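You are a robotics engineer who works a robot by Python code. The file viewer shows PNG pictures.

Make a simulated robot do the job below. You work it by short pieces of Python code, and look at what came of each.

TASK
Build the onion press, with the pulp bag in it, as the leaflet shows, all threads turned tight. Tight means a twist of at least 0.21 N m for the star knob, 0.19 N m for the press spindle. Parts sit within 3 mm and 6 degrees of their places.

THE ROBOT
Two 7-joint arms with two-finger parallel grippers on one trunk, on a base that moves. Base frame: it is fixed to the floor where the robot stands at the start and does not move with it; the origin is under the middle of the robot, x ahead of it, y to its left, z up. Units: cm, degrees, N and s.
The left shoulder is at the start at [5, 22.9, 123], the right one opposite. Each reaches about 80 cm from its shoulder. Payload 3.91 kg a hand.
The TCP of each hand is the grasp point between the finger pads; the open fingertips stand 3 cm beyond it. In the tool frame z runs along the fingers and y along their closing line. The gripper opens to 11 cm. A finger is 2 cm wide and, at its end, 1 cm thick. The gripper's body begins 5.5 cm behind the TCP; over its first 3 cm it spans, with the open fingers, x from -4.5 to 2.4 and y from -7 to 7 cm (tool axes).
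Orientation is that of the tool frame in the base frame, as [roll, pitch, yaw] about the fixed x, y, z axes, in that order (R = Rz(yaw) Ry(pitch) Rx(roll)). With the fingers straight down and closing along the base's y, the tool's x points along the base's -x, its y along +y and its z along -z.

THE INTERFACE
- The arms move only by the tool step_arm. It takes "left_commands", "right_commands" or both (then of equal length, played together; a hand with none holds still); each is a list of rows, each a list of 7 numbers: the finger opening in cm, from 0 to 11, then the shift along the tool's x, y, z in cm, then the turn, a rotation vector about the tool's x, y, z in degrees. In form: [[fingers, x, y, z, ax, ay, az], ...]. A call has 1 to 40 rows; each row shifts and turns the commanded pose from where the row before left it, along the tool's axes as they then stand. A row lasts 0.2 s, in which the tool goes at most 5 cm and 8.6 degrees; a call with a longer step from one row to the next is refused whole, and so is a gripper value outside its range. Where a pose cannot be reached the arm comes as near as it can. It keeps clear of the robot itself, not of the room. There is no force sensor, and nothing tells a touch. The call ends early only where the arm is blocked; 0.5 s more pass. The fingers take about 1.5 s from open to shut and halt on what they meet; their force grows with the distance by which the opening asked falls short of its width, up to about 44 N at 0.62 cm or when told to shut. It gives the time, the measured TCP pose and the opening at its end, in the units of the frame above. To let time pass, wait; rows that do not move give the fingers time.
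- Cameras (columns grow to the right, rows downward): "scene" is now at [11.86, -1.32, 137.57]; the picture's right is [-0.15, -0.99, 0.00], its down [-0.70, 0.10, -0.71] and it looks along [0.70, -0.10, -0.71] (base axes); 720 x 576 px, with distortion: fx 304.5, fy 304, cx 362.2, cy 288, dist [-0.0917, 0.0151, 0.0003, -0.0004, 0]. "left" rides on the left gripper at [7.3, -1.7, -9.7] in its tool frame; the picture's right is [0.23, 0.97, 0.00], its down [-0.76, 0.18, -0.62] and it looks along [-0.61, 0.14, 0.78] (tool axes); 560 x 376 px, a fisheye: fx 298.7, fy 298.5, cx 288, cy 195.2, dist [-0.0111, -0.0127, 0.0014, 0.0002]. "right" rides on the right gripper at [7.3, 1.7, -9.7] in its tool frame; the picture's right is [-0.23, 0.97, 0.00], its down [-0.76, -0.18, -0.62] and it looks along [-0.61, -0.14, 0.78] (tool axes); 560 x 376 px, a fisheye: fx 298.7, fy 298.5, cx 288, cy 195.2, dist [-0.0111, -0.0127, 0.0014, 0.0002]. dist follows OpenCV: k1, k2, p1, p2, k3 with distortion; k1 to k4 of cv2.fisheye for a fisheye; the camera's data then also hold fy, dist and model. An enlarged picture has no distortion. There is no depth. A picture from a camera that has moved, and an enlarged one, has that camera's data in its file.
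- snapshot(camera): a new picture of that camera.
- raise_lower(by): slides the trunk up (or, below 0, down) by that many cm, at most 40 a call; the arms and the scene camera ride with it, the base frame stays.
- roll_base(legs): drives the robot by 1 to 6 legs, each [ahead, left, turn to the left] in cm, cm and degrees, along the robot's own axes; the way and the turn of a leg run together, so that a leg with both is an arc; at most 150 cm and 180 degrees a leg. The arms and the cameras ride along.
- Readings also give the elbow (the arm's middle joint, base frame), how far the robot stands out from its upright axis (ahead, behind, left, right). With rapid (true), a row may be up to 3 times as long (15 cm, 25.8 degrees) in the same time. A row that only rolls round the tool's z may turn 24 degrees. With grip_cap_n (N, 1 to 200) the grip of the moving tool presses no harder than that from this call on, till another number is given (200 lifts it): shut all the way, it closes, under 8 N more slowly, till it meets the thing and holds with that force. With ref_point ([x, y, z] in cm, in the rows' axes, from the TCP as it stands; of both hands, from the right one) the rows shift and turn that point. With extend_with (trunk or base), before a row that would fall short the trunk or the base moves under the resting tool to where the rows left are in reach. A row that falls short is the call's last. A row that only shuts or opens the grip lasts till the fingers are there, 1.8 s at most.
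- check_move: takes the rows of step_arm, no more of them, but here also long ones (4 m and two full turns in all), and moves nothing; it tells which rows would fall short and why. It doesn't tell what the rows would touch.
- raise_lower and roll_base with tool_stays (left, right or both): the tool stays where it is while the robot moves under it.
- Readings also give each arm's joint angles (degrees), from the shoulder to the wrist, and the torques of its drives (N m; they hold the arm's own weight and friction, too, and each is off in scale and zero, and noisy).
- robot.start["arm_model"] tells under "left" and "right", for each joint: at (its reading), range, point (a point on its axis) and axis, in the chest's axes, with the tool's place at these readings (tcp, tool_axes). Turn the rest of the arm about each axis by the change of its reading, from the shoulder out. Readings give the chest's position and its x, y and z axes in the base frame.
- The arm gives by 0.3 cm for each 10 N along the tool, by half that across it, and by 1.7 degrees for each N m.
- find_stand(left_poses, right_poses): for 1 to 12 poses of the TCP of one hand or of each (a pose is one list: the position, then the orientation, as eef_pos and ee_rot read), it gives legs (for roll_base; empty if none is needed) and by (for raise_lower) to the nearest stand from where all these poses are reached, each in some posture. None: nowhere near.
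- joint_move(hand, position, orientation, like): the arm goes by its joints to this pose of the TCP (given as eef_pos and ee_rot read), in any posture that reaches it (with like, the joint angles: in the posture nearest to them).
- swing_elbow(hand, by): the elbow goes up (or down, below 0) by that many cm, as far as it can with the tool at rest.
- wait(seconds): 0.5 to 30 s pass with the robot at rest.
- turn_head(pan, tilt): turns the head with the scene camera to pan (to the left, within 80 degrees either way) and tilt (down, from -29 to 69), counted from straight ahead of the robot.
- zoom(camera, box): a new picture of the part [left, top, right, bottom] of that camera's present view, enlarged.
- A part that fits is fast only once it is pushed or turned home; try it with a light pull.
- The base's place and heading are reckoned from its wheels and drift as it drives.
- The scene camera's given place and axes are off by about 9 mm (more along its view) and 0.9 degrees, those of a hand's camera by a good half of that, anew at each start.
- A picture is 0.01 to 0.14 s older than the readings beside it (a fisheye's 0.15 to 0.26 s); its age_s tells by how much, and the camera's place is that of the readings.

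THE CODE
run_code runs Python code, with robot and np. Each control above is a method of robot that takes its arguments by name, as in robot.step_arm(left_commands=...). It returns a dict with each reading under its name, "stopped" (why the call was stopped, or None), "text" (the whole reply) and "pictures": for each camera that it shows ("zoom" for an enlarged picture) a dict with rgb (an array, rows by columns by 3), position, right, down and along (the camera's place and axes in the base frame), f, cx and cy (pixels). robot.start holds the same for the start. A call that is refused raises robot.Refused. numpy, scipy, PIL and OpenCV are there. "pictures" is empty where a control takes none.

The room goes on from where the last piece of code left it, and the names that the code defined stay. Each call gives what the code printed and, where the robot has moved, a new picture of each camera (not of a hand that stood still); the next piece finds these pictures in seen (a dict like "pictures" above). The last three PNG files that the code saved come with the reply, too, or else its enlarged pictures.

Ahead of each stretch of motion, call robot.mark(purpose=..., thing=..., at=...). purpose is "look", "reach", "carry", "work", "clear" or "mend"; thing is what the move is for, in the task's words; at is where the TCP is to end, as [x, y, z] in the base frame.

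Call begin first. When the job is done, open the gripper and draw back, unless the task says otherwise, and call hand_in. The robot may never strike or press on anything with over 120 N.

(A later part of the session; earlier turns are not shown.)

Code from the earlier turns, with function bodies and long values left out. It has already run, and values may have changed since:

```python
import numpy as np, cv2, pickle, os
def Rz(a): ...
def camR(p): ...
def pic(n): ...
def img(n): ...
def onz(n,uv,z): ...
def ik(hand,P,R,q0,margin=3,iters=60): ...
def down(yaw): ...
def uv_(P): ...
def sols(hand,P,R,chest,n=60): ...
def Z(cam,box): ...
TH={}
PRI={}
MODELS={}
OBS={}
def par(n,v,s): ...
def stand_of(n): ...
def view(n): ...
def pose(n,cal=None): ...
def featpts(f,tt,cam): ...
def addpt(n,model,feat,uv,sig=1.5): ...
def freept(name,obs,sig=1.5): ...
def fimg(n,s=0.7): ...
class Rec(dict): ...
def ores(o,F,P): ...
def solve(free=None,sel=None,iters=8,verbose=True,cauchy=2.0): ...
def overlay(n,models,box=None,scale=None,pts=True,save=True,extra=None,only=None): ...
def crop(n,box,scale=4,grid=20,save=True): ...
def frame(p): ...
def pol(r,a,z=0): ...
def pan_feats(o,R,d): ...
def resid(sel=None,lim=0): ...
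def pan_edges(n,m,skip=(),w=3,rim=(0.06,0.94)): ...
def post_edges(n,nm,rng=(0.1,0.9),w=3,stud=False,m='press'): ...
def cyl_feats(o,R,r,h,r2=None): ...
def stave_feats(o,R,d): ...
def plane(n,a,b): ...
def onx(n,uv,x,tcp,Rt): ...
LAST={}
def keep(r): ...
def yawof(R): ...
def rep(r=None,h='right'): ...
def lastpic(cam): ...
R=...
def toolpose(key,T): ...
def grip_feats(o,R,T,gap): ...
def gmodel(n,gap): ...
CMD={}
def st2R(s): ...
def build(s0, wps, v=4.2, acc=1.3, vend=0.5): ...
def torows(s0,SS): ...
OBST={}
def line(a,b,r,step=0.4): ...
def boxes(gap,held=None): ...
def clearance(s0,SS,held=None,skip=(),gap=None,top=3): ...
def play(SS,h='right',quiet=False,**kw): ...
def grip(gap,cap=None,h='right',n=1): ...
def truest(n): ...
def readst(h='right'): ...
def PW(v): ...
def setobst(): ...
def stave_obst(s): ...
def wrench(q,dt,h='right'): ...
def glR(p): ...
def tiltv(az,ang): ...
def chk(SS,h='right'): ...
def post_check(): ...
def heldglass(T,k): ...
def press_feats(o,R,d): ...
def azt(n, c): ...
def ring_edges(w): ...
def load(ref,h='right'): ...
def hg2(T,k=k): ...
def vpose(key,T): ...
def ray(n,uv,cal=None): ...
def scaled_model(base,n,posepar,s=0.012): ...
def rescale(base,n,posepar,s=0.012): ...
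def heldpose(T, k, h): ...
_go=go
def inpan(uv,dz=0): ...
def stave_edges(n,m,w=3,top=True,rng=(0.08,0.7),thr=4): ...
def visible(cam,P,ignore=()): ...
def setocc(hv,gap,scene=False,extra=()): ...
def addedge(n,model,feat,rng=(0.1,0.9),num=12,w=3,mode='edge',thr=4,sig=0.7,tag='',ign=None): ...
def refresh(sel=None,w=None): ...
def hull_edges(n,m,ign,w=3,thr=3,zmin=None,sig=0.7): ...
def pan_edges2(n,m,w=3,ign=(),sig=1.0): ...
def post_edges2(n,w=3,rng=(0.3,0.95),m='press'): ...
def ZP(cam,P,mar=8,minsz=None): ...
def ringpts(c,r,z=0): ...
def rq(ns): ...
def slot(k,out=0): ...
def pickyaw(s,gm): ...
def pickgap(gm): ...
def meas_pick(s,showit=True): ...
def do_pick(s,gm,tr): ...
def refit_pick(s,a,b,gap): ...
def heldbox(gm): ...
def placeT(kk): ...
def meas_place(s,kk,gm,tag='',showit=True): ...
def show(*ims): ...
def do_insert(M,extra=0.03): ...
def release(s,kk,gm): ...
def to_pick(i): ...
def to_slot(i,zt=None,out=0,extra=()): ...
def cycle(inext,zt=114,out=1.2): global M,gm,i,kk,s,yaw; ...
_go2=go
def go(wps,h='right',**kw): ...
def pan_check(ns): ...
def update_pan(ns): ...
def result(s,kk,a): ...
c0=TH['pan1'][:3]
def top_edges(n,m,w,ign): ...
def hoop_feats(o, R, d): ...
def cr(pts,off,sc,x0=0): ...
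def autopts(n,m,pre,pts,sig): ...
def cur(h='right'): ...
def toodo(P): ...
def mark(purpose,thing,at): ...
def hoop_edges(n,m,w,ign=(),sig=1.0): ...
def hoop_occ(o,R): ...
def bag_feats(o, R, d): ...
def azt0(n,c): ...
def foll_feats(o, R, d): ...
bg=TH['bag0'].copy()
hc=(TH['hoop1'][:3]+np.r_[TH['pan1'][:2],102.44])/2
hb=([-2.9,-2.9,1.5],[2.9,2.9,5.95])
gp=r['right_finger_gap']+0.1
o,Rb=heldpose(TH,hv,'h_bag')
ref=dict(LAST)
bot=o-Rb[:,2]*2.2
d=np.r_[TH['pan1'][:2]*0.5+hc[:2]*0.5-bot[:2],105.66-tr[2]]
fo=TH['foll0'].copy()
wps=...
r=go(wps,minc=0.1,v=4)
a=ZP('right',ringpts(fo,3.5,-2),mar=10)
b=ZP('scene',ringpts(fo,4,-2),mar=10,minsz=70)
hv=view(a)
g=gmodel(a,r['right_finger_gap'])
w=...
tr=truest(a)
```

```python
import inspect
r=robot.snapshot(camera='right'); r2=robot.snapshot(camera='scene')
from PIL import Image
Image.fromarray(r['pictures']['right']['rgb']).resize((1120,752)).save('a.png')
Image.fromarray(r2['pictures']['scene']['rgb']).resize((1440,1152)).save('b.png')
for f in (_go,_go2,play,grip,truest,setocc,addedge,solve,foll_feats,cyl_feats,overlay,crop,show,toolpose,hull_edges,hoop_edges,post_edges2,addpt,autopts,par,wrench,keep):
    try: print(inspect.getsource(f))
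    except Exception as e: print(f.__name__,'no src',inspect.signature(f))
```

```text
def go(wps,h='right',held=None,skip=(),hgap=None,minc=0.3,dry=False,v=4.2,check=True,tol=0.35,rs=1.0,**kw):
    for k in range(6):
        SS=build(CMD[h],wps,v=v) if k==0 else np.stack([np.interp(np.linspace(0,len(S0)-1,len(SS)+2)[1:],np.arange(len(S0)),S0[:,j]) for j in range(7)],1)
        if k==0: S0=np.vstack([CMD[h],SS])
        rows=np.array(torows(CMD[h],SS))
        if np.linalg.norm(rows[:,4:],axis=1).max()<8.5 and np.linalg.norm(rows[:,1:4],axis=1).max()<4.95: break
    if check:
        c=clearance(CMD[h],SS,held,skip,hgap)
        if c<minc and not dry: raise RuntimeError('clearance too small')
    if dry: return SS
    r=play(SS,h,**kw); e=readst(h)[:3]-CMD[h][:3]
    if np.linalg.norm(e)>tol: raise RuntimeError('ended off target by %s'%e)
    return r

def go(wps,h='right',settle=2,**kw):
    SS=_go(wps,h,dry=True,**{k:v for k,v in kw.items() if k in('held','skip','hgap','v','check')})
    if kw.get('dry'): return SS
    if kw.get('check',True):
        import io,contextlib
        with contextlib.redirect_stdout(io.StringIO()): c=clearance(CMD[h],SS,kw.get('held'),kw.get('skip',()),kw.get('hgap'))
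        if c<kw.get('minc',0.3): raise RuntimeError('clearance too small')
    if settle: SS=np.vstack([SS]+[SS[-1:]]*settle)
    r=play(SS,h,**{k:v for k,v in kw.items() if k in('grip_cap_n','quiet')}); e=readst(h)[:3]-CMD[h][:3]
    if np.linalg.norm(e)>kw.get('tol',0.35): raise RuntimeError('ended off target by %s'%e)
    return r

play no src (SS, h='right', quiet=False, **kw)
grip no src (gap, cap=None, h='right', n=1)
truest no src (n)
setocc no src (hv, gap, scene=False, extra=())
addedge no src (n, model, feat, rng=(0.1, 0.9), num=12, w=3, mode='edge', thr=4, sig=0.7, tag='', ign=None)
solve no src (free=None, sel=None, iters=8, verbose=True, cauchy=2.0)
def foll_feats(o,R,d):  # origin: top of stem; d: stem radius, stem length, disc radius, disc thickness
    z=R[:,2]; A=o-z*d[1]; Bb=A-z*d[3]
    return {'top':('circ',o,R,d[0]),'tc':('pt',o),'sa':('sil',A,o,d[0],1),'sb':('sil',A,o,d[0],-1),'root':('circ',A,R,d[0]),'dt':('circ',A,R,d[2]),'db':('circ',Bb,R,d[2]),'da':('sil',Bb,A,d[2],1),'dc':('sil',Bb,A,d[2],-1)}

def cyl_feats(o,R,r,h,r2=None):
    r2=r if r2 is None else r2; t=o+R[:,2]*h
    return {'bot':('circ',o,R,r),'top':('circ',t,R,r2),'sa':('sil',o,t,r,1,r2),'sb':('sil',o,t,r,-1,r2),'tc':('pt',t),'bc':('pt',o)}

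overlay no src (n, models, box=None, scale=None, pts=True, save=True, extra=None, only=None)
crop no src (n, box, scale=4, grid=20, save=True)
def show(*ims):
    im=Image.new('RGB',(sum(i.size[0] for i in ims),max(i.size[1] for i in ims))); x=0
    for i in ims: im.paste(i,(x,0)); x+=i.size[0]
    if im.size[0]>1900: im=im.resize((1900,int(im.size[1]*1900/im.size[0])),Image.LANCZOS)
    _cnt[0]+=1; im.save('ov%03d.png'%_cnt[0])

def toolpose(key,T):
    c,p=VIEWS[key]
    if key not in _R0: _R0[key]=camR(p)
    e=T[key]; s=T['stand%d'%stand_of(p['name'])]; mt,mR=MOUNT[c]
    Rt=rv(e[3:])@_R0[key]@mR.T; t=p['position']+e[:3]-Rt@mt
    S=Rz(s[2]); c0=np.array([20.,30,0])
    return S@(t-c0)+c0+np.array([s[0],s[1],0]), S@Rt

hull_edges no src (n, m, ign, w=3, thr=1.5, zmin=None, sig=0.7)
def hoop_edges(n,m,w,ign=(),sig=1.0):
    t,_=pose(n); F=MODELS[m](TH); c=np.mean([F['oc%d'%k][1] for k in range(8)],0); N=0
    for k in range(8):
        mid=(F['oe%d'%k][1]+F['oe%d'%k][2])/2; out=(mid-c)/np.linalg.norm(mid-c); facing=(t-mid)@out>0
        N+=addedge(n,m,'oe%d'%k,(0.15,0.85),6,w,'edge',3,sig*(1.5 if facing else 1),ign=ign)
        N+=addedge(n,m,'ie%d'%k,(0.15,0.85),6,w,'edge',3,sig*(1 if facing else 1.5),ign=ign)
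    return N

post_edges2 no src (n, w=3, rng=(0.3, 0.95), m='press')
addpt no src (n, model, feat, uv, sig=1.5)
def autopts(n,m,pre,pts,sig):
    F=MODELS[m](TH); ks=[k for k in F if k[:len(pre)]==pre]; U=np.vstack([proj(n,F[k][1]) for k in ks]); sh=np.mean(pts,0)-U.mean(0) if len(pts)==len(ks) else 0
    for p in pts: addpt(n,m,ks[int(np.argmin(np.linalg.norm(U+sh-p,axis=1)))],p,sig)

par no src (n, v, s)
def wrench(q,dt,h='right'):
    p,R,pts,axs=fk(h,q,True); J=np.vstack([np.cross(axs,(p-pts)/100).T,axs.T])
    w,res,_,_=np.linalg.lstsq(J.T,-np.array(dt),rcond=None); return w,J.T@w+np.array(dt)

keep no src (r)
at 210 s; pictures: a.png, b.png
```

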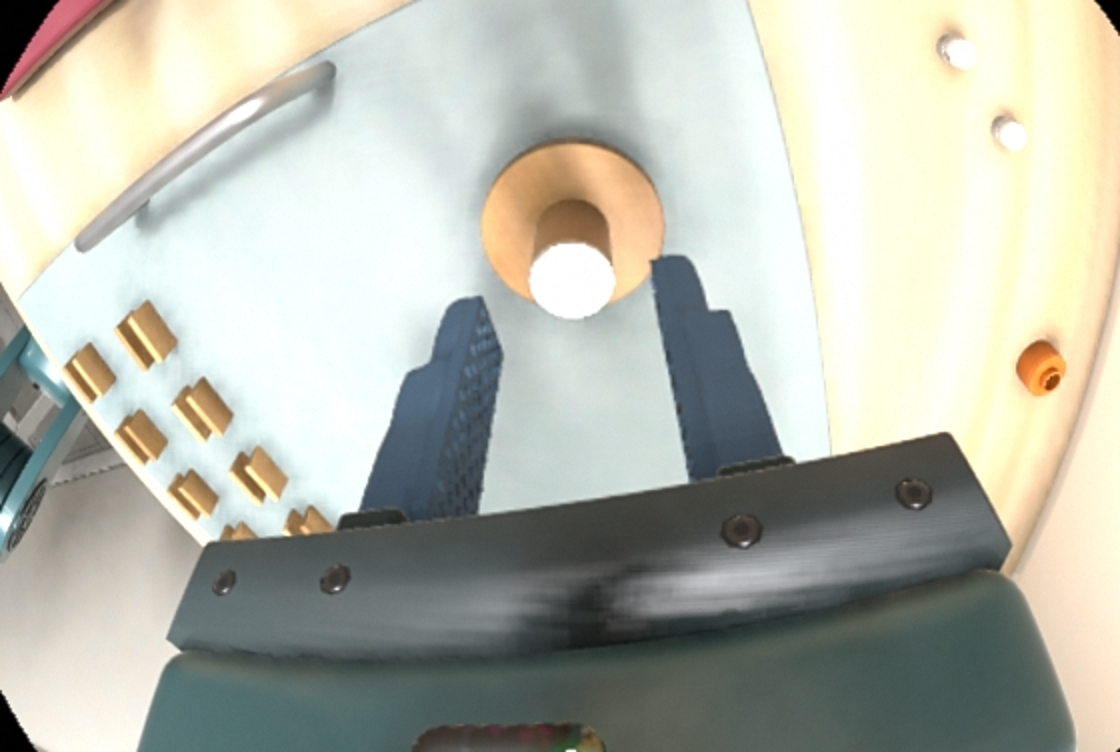

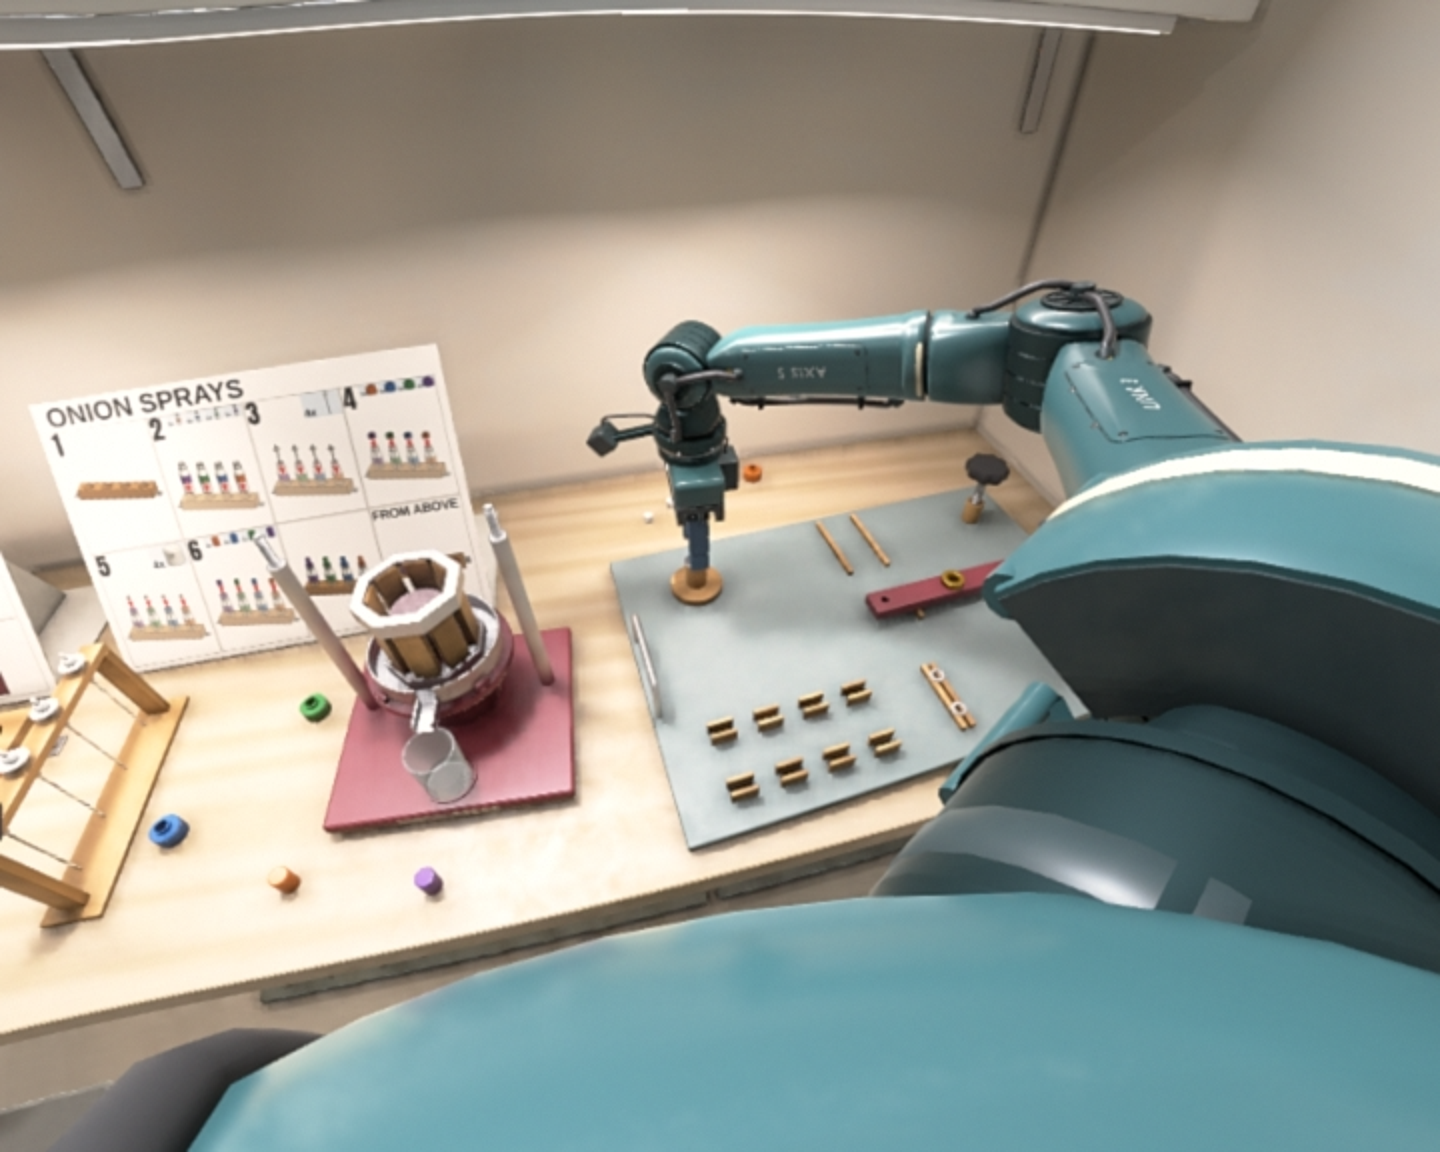

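```python
ref=dict(LAST)
f=TH['foll0']; off=CMD['right'][:3]-tr[:3]
tgt=np.array([f[0],f[1],f[2]+1.4])+off
go([dict(p=tgt,v=1.2)],v=1.2)
w=load(ref); print('load',w)
if abs(w[2])<4:
    grip(0,cap=30); rep()
    print(load(ref))
n1=Z('right',[200,30,380,210])
```

```text
rows 3 clearance [(('handle', 'fing-'), (6.33, 3.0)), (('handle', 'tip-'), (6.75, 3.0)), (('handle', 'body'), (8.02, 3.0))]
t 211.2 pos [74.248 -0.974 92.3  ] yaw -103.55 zaxis [-0.004 -0.003 -1.   ] gap 4.2 q [78.0, 59.0, -94.4, 85.5, -95.2, 75.1, -30.8] tq [11.85, 1.7, 6.86, 1.05, 0.01, -0.14, -0.03] chest z 123.2 
load [ 4.32  -0.153 -2.322  0.216  0.705  0.059]
t 212.4 pos [74.238 -0.974 92.31 ] yaw -103.55 zaxis [-0.004 -0.003 -1.   ] gap 2.27 q [78.0, 59.0, -94.4, 85.5, -95.2, 75.1, -30.8] tq [11.77, 1.44, 6.83, 0.92, 0.01, -0.15, -0.05] chest z 123.2 
t 212.4 pos [74.238 -0.974 92.31 ] yaw -103.55 zaxis [-0.004 -0.003 -1.   ] gap 2.27 q [78.0, 59.0, -94.4, 85.5, -95.2, 75.1, -30.8] tq [11.77, 1.44, 6.83, 0.92, 0.01, -0.15, -0.05] chest z 123.2 
[ 2.924 -0.221 -1.76   0.215  0.447  0.039]
320_zoom right [200  30 380 210]
at 212 s; pictures: scene, right, 320_zoom.png
```

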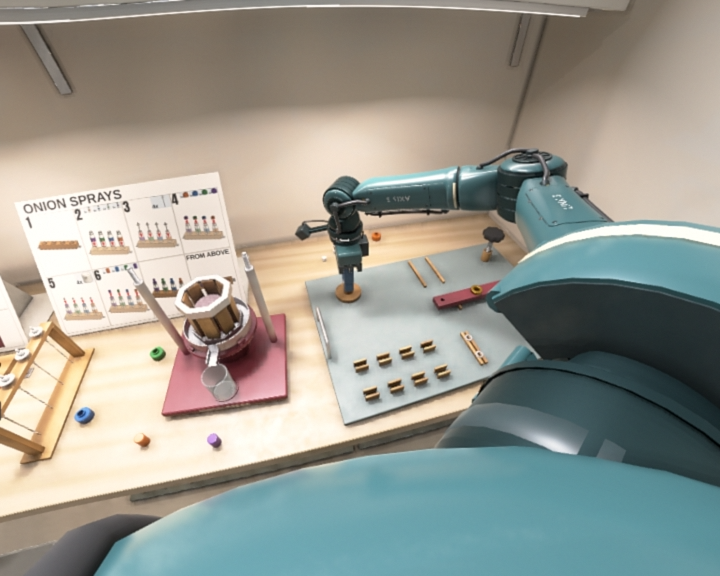

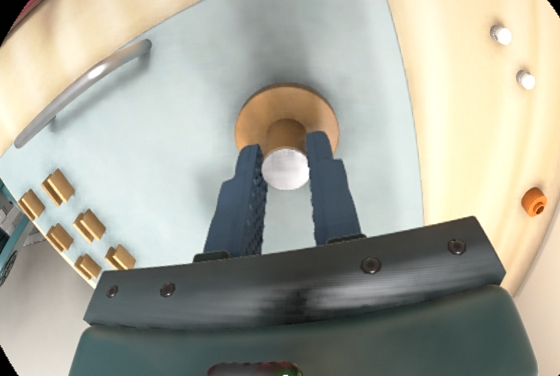

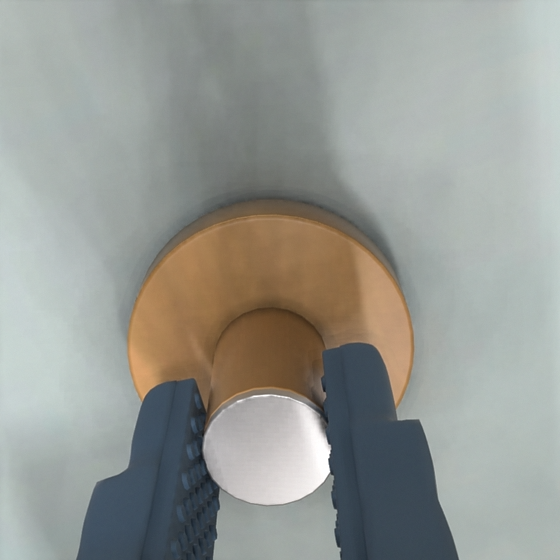

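```python
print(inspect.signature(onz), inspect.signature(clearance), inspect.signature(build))
ns=Z('scene',[150,150,330,330])
print([k for k in OBST])
print(onz(ns,[ (247-150)/180*576,(298-150)/180*576],85.8))
print(pic(ns).keys(), img(ns).size if hasattr(img(ns),'size') else None)
wp=[dict(p=[74.3,-0.9,96],b=2),dict(p=[73.6,8,109.0],b=4),dict(p=[73.6,19.5,109.6],b=3),dict(p=[70.0,26.8,109.4])]
SS=go(wp,held=([-3.05,-3.05,1.4],[3.05,3.05,5.95]),dry=True); print(SS.round(1))
```

```text
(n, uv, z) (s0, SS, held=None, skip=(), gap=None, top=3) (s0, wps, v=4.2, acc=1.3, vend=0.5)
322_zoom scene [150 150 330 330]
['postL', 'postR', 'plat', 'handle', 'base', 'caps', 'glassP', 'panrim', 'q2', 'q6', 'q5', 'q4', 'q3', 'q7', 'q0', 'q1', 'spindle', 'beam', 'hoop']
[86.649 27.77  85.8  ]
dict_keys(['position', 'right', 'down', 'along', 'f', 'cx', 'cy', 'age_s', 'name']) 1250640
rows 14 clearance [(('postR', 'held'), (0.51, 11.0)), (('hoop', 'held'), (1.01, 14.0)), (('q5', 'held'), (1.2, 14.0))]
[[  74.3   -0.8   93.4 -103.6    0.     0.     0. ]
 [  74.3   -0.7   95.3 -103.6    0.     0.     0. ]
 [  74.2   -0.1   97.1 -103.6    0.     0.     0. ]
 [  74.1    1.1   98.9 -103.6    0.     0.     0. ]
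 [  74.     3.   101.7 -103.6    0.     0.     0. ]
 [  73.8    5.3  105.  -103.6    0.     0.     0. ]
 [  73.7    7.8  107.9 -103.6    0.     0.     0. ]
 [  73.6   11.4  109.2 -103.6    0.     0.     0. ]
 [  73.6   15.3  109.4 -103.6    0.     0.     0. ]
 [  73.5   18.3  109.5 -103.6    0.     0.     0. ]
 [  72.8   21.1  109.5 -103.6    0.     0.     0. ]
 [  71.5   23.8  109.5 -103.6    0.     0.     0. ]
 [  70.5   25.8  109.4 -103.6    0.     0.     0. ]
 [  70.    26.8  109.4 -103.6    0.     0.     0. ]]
at 212 s; pictures: 322_zoom.png
```

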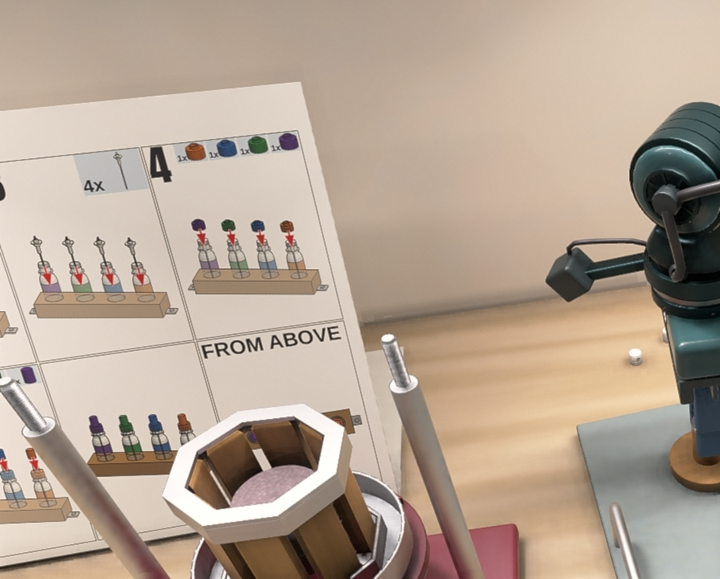

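```python
print(onz(ns,[395,490],85.8), onz(ns,[100,555],85.8))
wp=[dict(p=[74.3,-0.9,96],b=2),dict(p=[73.9,8,109.3],b=4),dict(p=[73.9,22.3,109.9],b=3),dict(p=[69.97,26.9,109.4])]
H=([-3.05,-3.05,1.4],[3.05,3.05,5.95])
mark('carry','follower',[70,26.87,105.5])
go(wp,held=H,minc=0.9)
n1=Z('right',[190,20,390,220]); n2=ZP('scene',[[70,26.9,99],[70,26.9,108]],mar=30)
n3=Z('right',[120,0,460,340])
```

```text
[82.136 22.006 85.8  ] [84.382 42.422 85.8  ]
rows 14 clearance [(('hoop', 'held'), (1.01, 14.0)), (('q5', 'held'), (1.2, 14.0)), (('q7', 'held'), (1.26, 14.0))]
t 215.7 pos [ 70.021  26.867 109.43 ] yaw -103.65 zaxis [-0.004 -0.001 -1.   ] gap 2.27 q [94.5, 21.3, -87.2, 75.9, -86.9, 95.4, -3.5] tq [15.12, -0.48, 7.04, 0.2, 0.02, -0.15, -0.07] chest z 123.2 
325_zoom right [190  20 390 220]
326_zoom scene [149. 237. 249. 337.]
327_zoom right [120   0 460 340]
at 216 s; pictures: scene, right, 325_zoom.png, 326_zoom.png, 327_zoom.png
```

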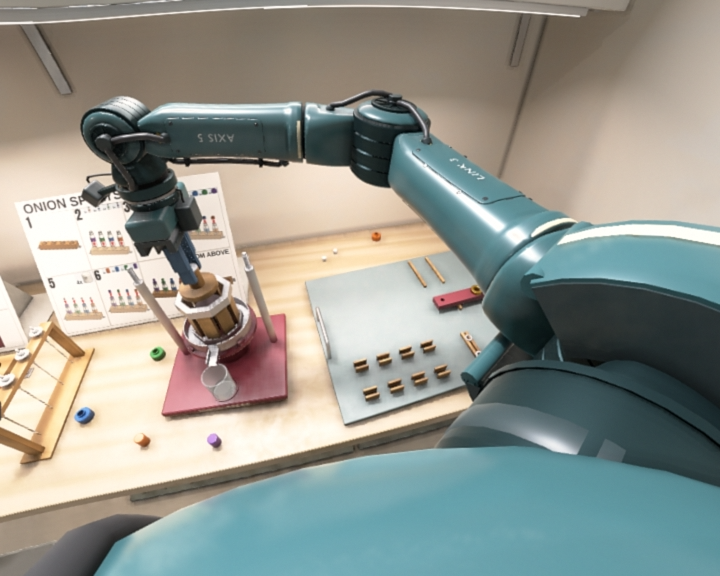

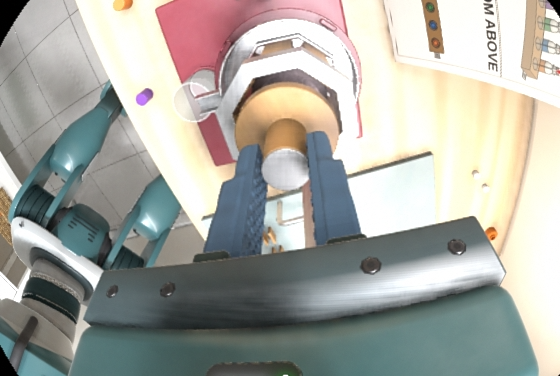

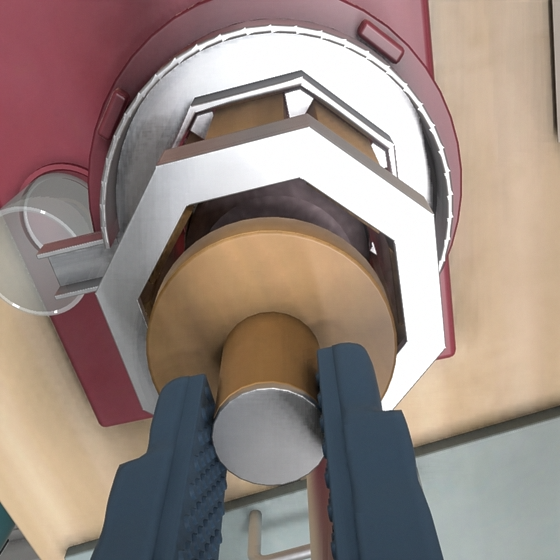

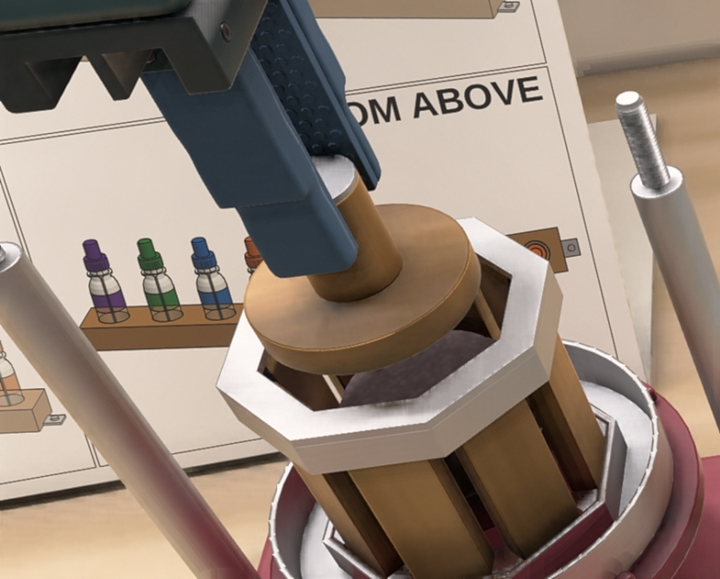

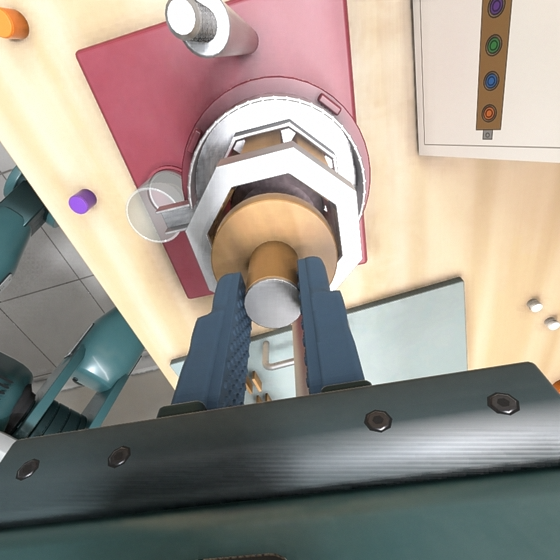

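```python
print([k for k in MODELS][-14:]); print([k for k in TH][-24:])
hv=view(n1); sv=view(n2); print(hv,sv,view(n3))
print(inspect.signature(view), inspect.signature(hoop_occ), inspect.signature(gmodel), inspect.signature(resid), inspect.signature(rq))
print(PRI[hv], PRI[sv])
import dis
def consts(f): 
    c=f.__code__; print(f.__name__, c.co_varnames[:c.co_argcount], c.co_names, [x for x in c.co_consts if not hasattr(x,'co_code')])
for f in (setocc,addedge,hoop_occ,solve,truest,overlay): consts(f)
```

```text
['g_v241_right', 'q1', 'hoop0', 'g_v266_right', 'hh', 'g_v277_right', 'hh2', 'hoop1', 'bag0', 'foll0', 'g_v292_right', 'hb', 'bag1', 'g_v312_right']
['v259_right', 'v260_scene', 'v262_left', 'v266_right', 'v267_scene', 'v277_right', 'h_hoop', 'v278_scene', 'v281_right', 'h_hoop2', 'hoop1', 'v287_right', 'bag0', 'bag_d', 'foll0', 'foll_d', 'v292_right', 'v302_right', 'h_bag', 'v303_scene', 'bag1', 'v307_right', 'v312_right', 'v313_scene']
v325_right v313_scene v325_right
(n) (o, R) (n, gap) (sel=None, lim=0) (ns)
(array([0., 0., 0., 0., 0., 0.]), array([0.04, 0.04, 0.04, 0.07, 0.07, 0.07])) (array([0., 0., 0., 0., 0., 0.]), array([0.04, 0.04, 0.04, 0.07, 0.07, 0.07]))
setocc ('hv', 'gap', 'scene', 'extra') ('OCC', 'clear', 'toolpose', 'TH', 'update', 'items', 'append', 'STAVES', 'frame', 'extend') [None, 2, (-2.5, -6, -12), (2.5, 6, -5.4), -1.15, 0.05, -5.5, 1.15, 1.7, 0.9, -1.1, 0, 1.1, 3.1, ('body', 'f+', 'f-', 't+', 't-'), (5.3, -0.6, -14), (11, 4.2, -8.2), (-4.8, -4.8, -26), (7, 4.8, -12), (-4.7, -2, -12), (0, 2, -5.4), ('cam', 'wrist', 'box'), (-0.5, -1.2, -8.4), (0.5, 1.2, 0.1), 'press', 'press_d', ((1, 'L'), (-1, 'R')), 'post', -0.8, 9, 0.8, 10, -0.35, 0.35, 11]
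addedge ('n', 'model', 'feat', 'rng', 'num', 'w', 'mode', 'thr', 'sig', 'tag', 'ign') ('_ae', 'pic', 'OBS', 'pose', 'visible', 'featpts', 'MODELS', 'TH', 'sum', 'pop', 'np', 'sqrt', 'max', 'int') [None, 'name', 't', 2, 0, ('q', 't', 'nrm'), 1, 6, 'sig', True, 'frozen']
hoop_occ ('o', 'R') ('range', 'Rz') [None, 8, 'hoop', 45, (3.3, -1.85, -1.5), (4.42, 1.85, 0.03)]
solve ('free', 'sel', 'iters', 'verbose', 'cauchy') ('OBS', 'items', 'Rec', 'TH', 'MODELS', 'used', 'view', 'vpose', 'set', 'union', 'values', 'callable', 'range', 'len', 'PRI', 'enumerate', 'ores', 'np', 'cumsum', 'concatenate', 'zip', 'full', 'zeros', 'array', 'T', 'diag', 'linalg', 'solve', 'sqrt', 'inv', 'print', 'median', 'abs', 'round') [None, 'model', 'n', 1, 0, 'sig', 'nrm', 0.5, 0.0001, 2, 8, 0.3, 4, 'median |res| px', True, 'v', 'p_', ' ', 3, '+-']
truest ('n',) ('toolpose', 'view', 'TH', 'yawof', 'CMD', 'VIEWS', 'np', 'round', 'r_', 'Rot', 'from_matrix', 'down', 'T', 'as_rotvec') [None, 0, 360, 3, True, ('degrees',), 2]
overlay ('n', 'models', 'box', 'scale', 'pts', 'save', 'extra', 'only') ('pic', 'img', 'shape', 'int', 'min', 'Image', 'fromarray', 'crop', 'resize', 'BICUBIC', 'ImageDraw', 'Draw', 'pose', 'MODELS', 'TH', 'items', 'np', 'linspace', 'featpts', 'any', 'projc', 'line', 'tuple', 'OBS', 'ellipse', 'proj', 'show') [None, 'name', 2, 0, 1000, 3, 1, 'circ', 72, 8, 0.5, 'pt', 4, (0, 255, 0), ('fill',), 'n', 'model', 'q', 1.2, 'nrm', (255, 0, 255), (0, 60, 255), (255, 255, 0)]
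at 216 s; pictures: none, as the robot has not moved
```

```python
PRI[hv][1][:]=[.1]*6
par('h_foll',[0,0,1.4,0,0,0],[.3,.3,.3,.01,2,2])
MODELS['hf']=lambda T,k=hv: foll_feats(*heldpose(T,k,'h_foll'),T['foll_d'])
def foll_occ(o,R): 
    d=TH['foll_d']; out=[]
    for a in (0,30,60): 
        out.append(('fdisc',o,R@Rz(a),(-2.9,-0.8,-d[1]-d[3]),(2.9,0.8,-d[1]))); out.append(('fdisc',o,R@Rz(a+90),(-2.9,-0.8,-d[1]-d[3]),(2.9,0.8,-d[1])))
    out.append(('fstem',o,R,(-1.1,-1.1,-d[1]),(1.1,1.1,0))); return out
print(hoop_occ(np.zeros(3),np.eye(3))[0])
show(overlay(n1,['hf','hoop1'],save=False,pts=False),overlay(n2,['hf','hoop1'],save=False,pts=False))
```

```text
('hoop', array([0., 0., 0.]), array([[1., 0., 0.],
       [0., 1., 0.],
       [0., 0., 1.]]), [3.3, -1.85, -1.5], [4.42, 1.85, 0.03])
at 216 s; pictures: ov067.png
```

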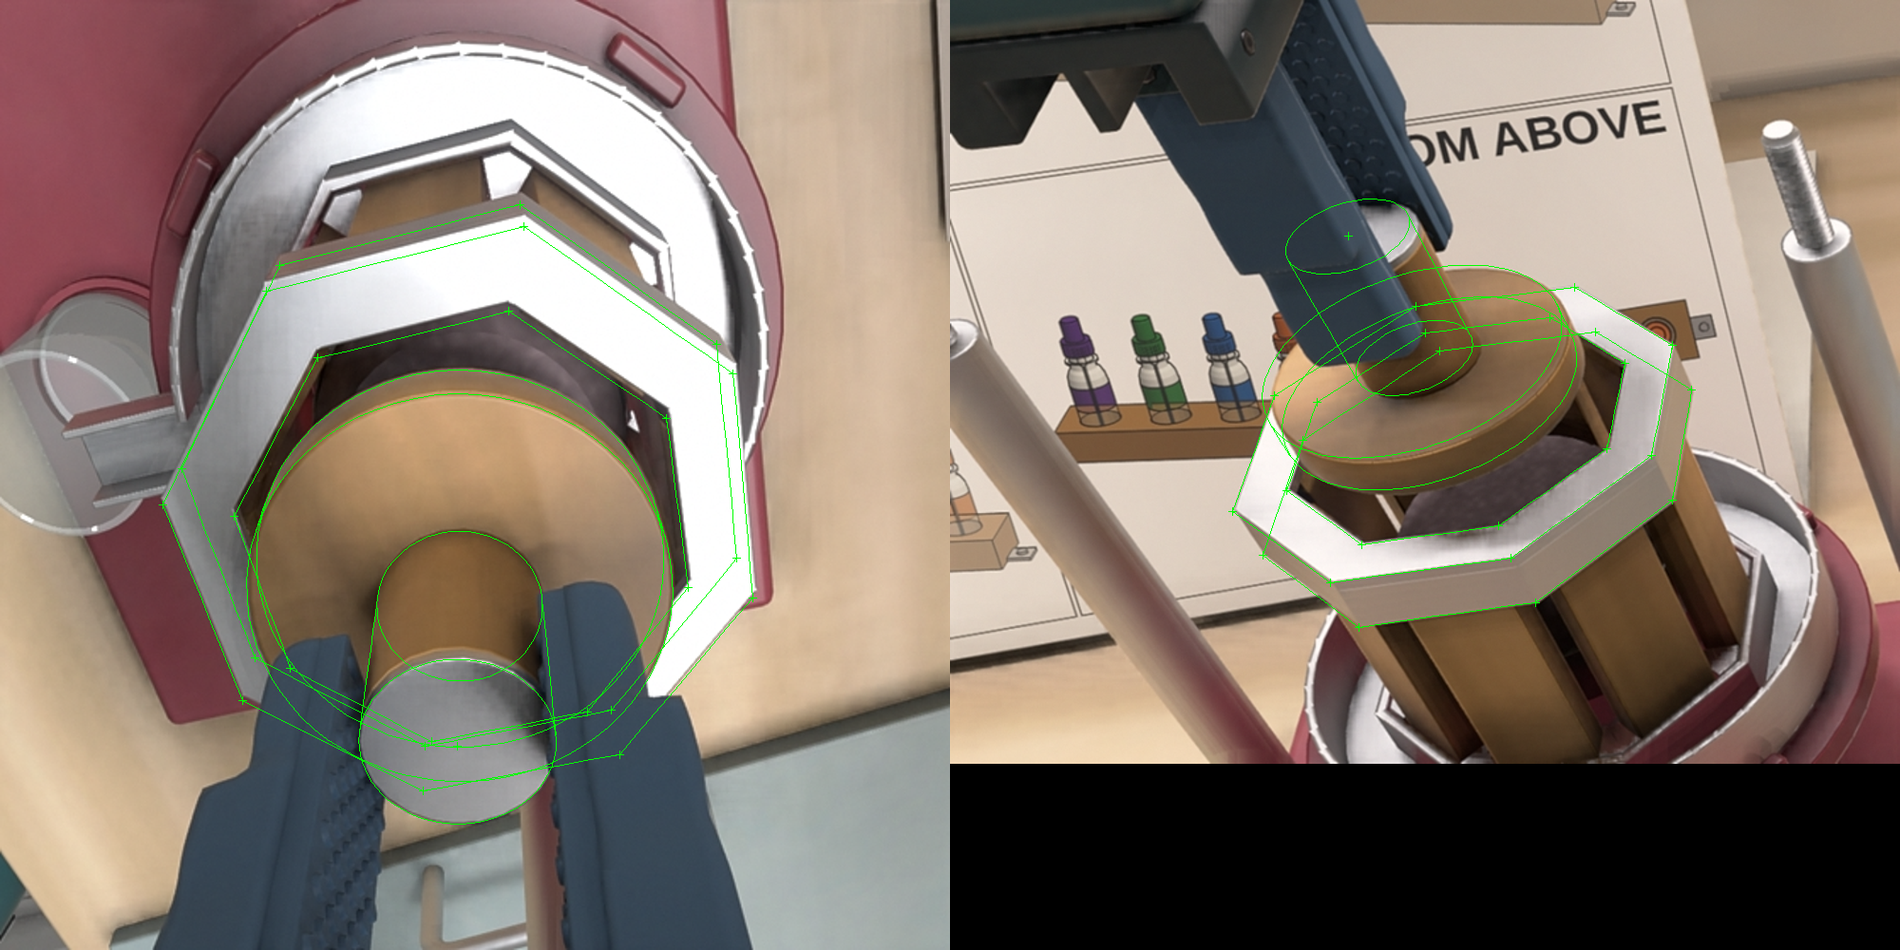

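```python
def clr(ns):
    OBS[:]=[o for o in OBS if o['n'] not in [pic(n)['name'] for n in ns]]
print(type(OBS))
for w in (9,4,3):
    clr([n1,n2,n3])
    o,R=heldpose(TH,hv,'h_foll'); ho=frame(TH['hoop1']) 
    setocc(hv,2.3,scene=True,extra=foll_occ(o,R)+hoop_occ(*ho))
    N=[]
    for n in (n1,n2):
        N.append(hoop_edges(n,'hoop1',w,('hoop',)))
        N.append(addedge(n,'hf','dt',(0,1),40,w,'edge',3,0.8,ign=('fdisc',)))
        N.append(addedge(n,'hf','top',(0,1),24,w,'edge',3,0.8,ign=('fstem',)))
        N.append(addedge(n,'hf','sa',(0.1,.9),6,w,'edge',3,0.8,ign=('fstem','fdisc'))+addedge(n,'hf','sb',(0.1,.9),6,w,'edge',3,0.8,ign=('fstem','fdisc')))
    N.append(post_edges2(n3,w)); N.append(post_edges2(n2,w))
    solve(free=[hv,sv,'h_foll'],verbose=False,iters=5); print(N)
o,R=heldpose(TH,hv,'h_foll'); print(TH['h_foll'],o,o-R[:,2]*4.5,R[:,2],TH['hoop1'],TH[hv]); tr=truest(n1)
show(overlay(n1,['hf','hoop1'],save=False),overlay(n2,['hf','hoop1'],save=False))
```

```text
<class 'dict'>
Traceback (most recent call last):
  File "code95", line 5, in <module>
    clr([n1,n2,n3])
    ~~~^^^^^^^^^^^^
  File "code95", line 2, in clr
    OBS[:]=[o for o in OBS if o['n'] not in [pic(n)['name'] for n in ns]]
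                              ~^^^^^
TypeError: tuple indices must be integers or slices, not str
at 216 s; pictures: none, as the robot has not moved
```

```python
print(list(OBS)[-2:])
def clr(ns):
    for k in [k for k,o in OBS.items() if o['n'] in [pic(n)['name'] for n in ns]]: del OBS[k]
for w in (9,4,3):
    clr([n1,n2,n3])
    o,R=heldpose(TH,hv,'h_foll'); ho=frame(TH['hoop1']) 
    setocc(hv,2.3,scene=True,extra=foll_occ(o,R)+hoop_occ(*ho))
    N=[]
    for n in (n1,n2):
        N.append(hoop_edges(n,'hoop1',w,('hoop',)))
        N.append(addedge(n,'hf','dt',(0,1),40,w,'edge',3,0.8,ign=('fdisc',)))
        N.append(addedge(n,'hf','top',(0,1),24,w,'edge',3,0.8,ign=('fstem',)))
        N.append(addedge(n,'hf','sa',(0.1,.9),6,w,'edge',3,0.8,ign=('fstem','fdisc'))+addedge(n,'hf','sb',(0.1,.9),6,w,'edge',3,0.8,ign=('fstem','fdisc')))
    N.append(post_edges2(n3,w)); N.append(post_edges2(n2,w))
    solve(free=[hv,sv,'h_foll'],verbose=False,iters=5); print(N)
o,R=heldpose(TH,hv,'h_foll'); print(TH['h_foll'],o,o-R[:,2]*4.5,R[:,2],TH['hoop1'],TH[hv]); tr=truest(n1)
show(overlay(n1,['hf','hoop1'],save=False),overlay(n2,['hf','hoop1'],save=False))
```

```text
[('313_zoom', 'foll0', 'top'), ('313_zoom', 'foll0', 'db')]
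[0, 0, 0, 0, 67, 31, 8, 6, 0, 39]
[0, 0, 0, 0, 67, 32, 9, 6, 0, 38]
[0, 0, 0, 0, 66, 32, 9, 6, 0, 38]
[-0.182 -0.205  1.372  0.    -0.01   0.277] [ 69.688  26.899 108.138] [ 69.685  26.914 103.638] [ 0.001 -0.003  1.   ] [ 69.954  26.876 102.436 166.317  -0.305   0.166] [-0.027 -0.014  0.003 -0.002  0.005 -0.002]
at 216 s; pictures: ov068.png
```

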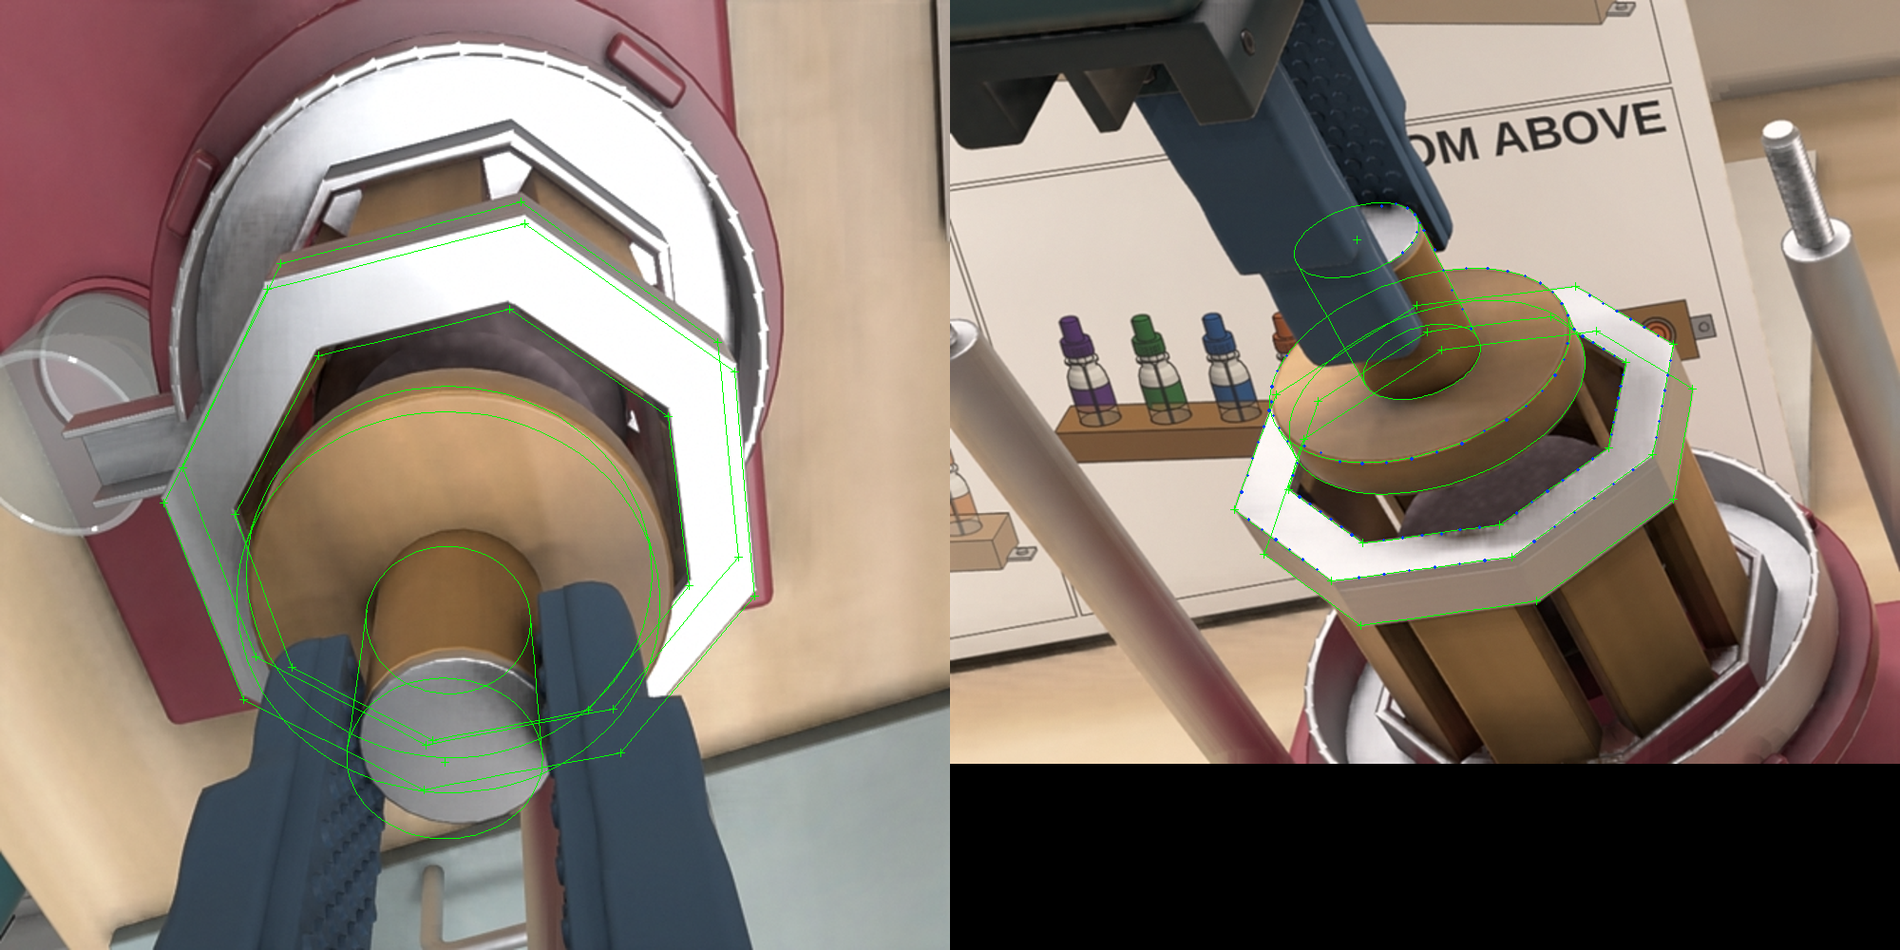

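```python
TH['h_foll'][:]=[0,0,1.4,0,0,0]; TH[hv][:]=0
for w in (9,4,3):
    clr([n1,n2,n3])
    o,R=heldpose(TH,hv,'h_foll'); ho=frame(TH['hoop1']) 
    N=[]
    for n in (n1,n2):
        setocc(hv,2.3,scene=(n==n2),extra=foll_occ(o,R)+hoop_occ(*ho))
        N.append(hoop_edges(n,'hoop1',w,('hoop',)))
        N.append(addedge(n,'hf','dt',(0,1),40,w,'edge',3,0.8,ign=('fdisc',)))
        N.append(addedge(n,'hf','top',(0,1),24,w,'edge',3,0.8,ign=('fstem',)))
        N.append(addedge(n,'hf','sa',(0.1,.9),6,w,'edge',3,0.8,ign=('fstem','fdisc'))+addedge(n,'hf','sb',(0.1,.9),6,w,'edge',3,0.8,ign=('fstem','fdisc')))
        N.append(post_edges2(n3 if n==n1 else n2,w))
    solve(free=[hv,sv,'h_foll'],verbose=False,iters=5); print(N)
o,R=heldpose(TH,hv,'h_foll'); print(TH['h_foll'],o,o-R[:,2]*4.5,R[:,2],TH['hoop1'],TH[hv]); tr=truest(n1); print(tr)
show(overlay(n1,['hf','hoop1'],save=False),overlay(n2,['hf','hoop1'],save=False))
```

```text
[58, 19, 17, 6, 32, 67, 32, 8, 6, 39]
[58, 21, 17, 6, 31, 67, 32, 9, 6, 38]
[58, 21, 17, 6, 30, 67, 31, 9, 6, 38]
[-0.011  0.003  1.459 -0.    -0.142  0.511] [ 69.876  26.919 108.03 ] [ 69.877  26.947 103.53 ] [-0.    -0.006  1.   ] [ 69.954  26.876 102.436 166.317  -0.305   0.166] [-0.098 -0.099 -0.019 -0.087 -0.123 -0.064]
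[  69.875   26.935  109.489 -103.683   -0.174   -0.035]
at 216 s; pictures: ov069.png
```

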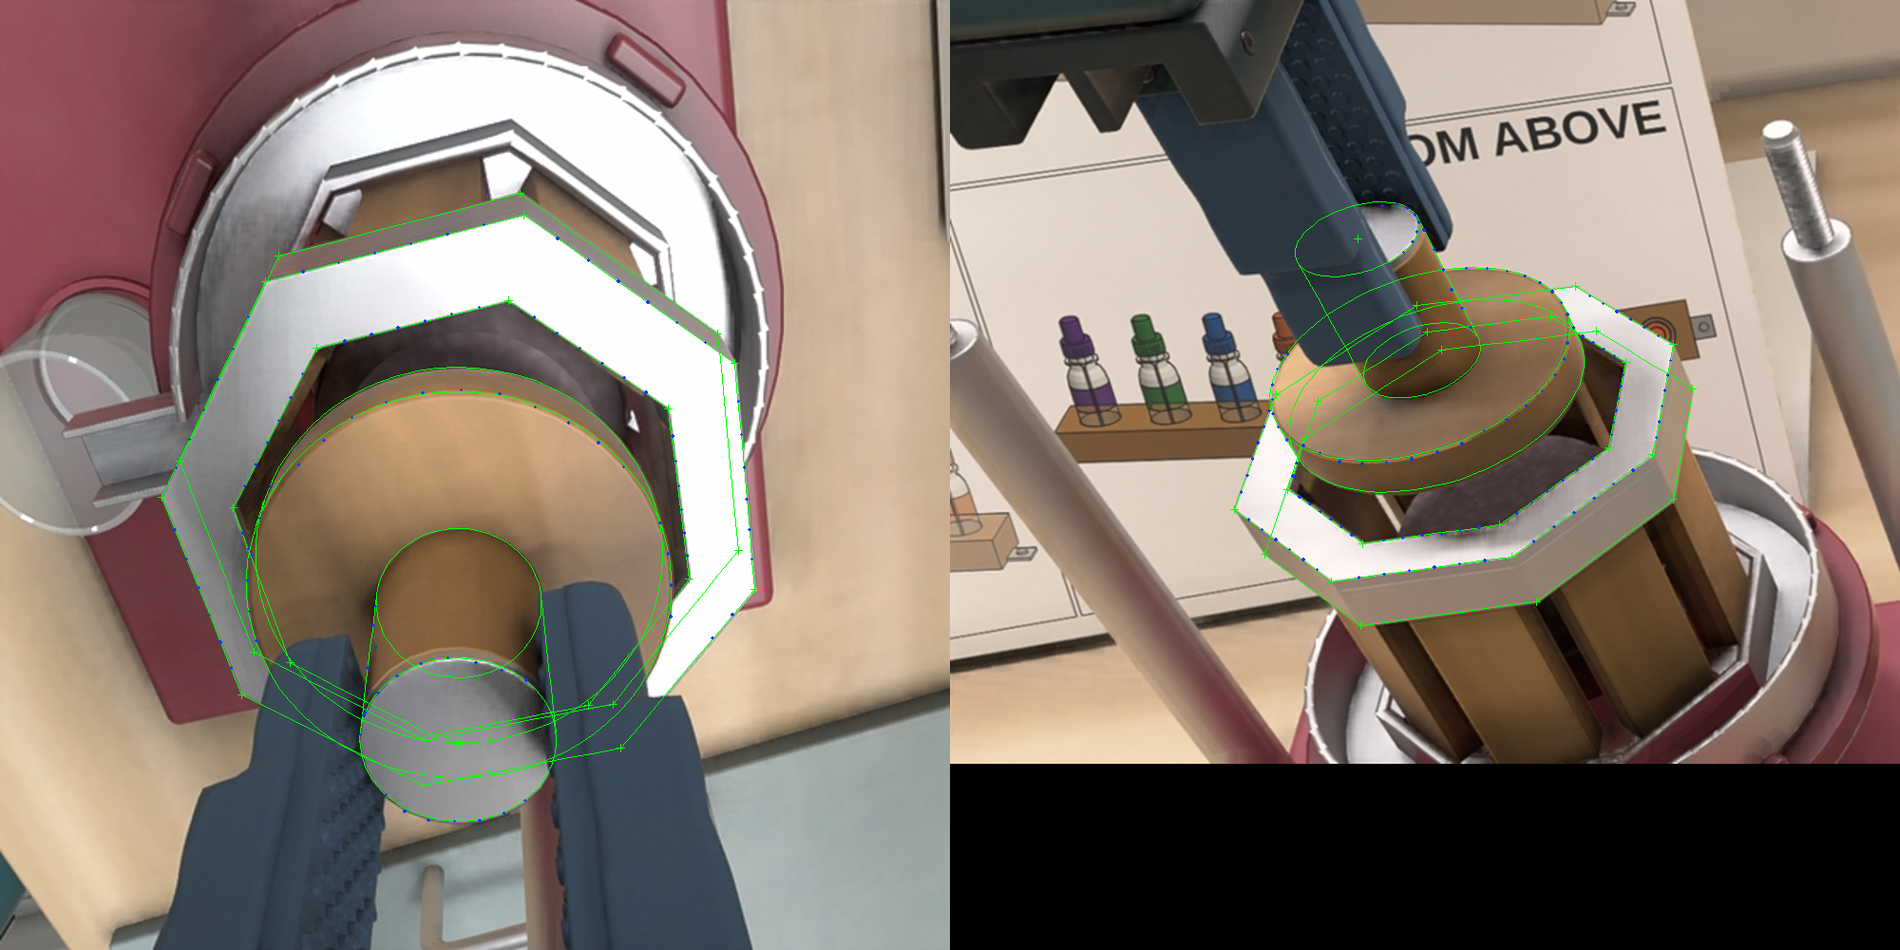

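```python
ref=dict(LAST)
p0=CMD['right'][:3]+[0.09,-0.07,0]
go([dict(p=p0+[0,0,-0.5],b=0.2),dict(p=p0+[0,0,-1.6])],v=0.9,check=False,settle=0)
w=load(ref); print(w)
if w[2]<4:
    go([dict(p=p0+[0,0,-4.05])],v=0.9,check=False,settle=1); print(load(ref))
n1=Z('right',[190,20,390,220]); n2=ZP('scene',[[70,26.9,99],[70,26.9,108]],mar=30)
```

```text
t 216.5 pos [ 70.12   26.747 107.86 ] yaw -103.55 zaxis [-0.004 -0.003 -1.   ] gap 2.27 q [93.0, 21.7, -87.9, 76.3, -87.9, 93.9, -3.7] tq [15.01, 0.35, 6.72, 0.58, -0.08, -0.22, -0.03] chest z 123.2 
[ 3.983  2.764  0.963 -0.432  0.903  0.043]
t 217.5 pos [ 70.04   26.797 105.66 ] yaw -103.55 zaxis [-0.002 -0.001 -1.   ] gap 2.27 q [91.0, 21.8, -88.9, 76.6, -89.4, 91.8, -3.5] tq [12.99, 0.1, 5.42, 0.69, 0.01, -0.27, -0.02] chest z 123.22 
[ 4.091  2.272  4.948 -0.387  0.89   0.05 ]
331_zoom right [190  20 390 220]
332_zoom scene [150. 237. 250. 337.]
at 217 s; pictures: scene, right, 331_zoom.png, 332_zoom.png
```

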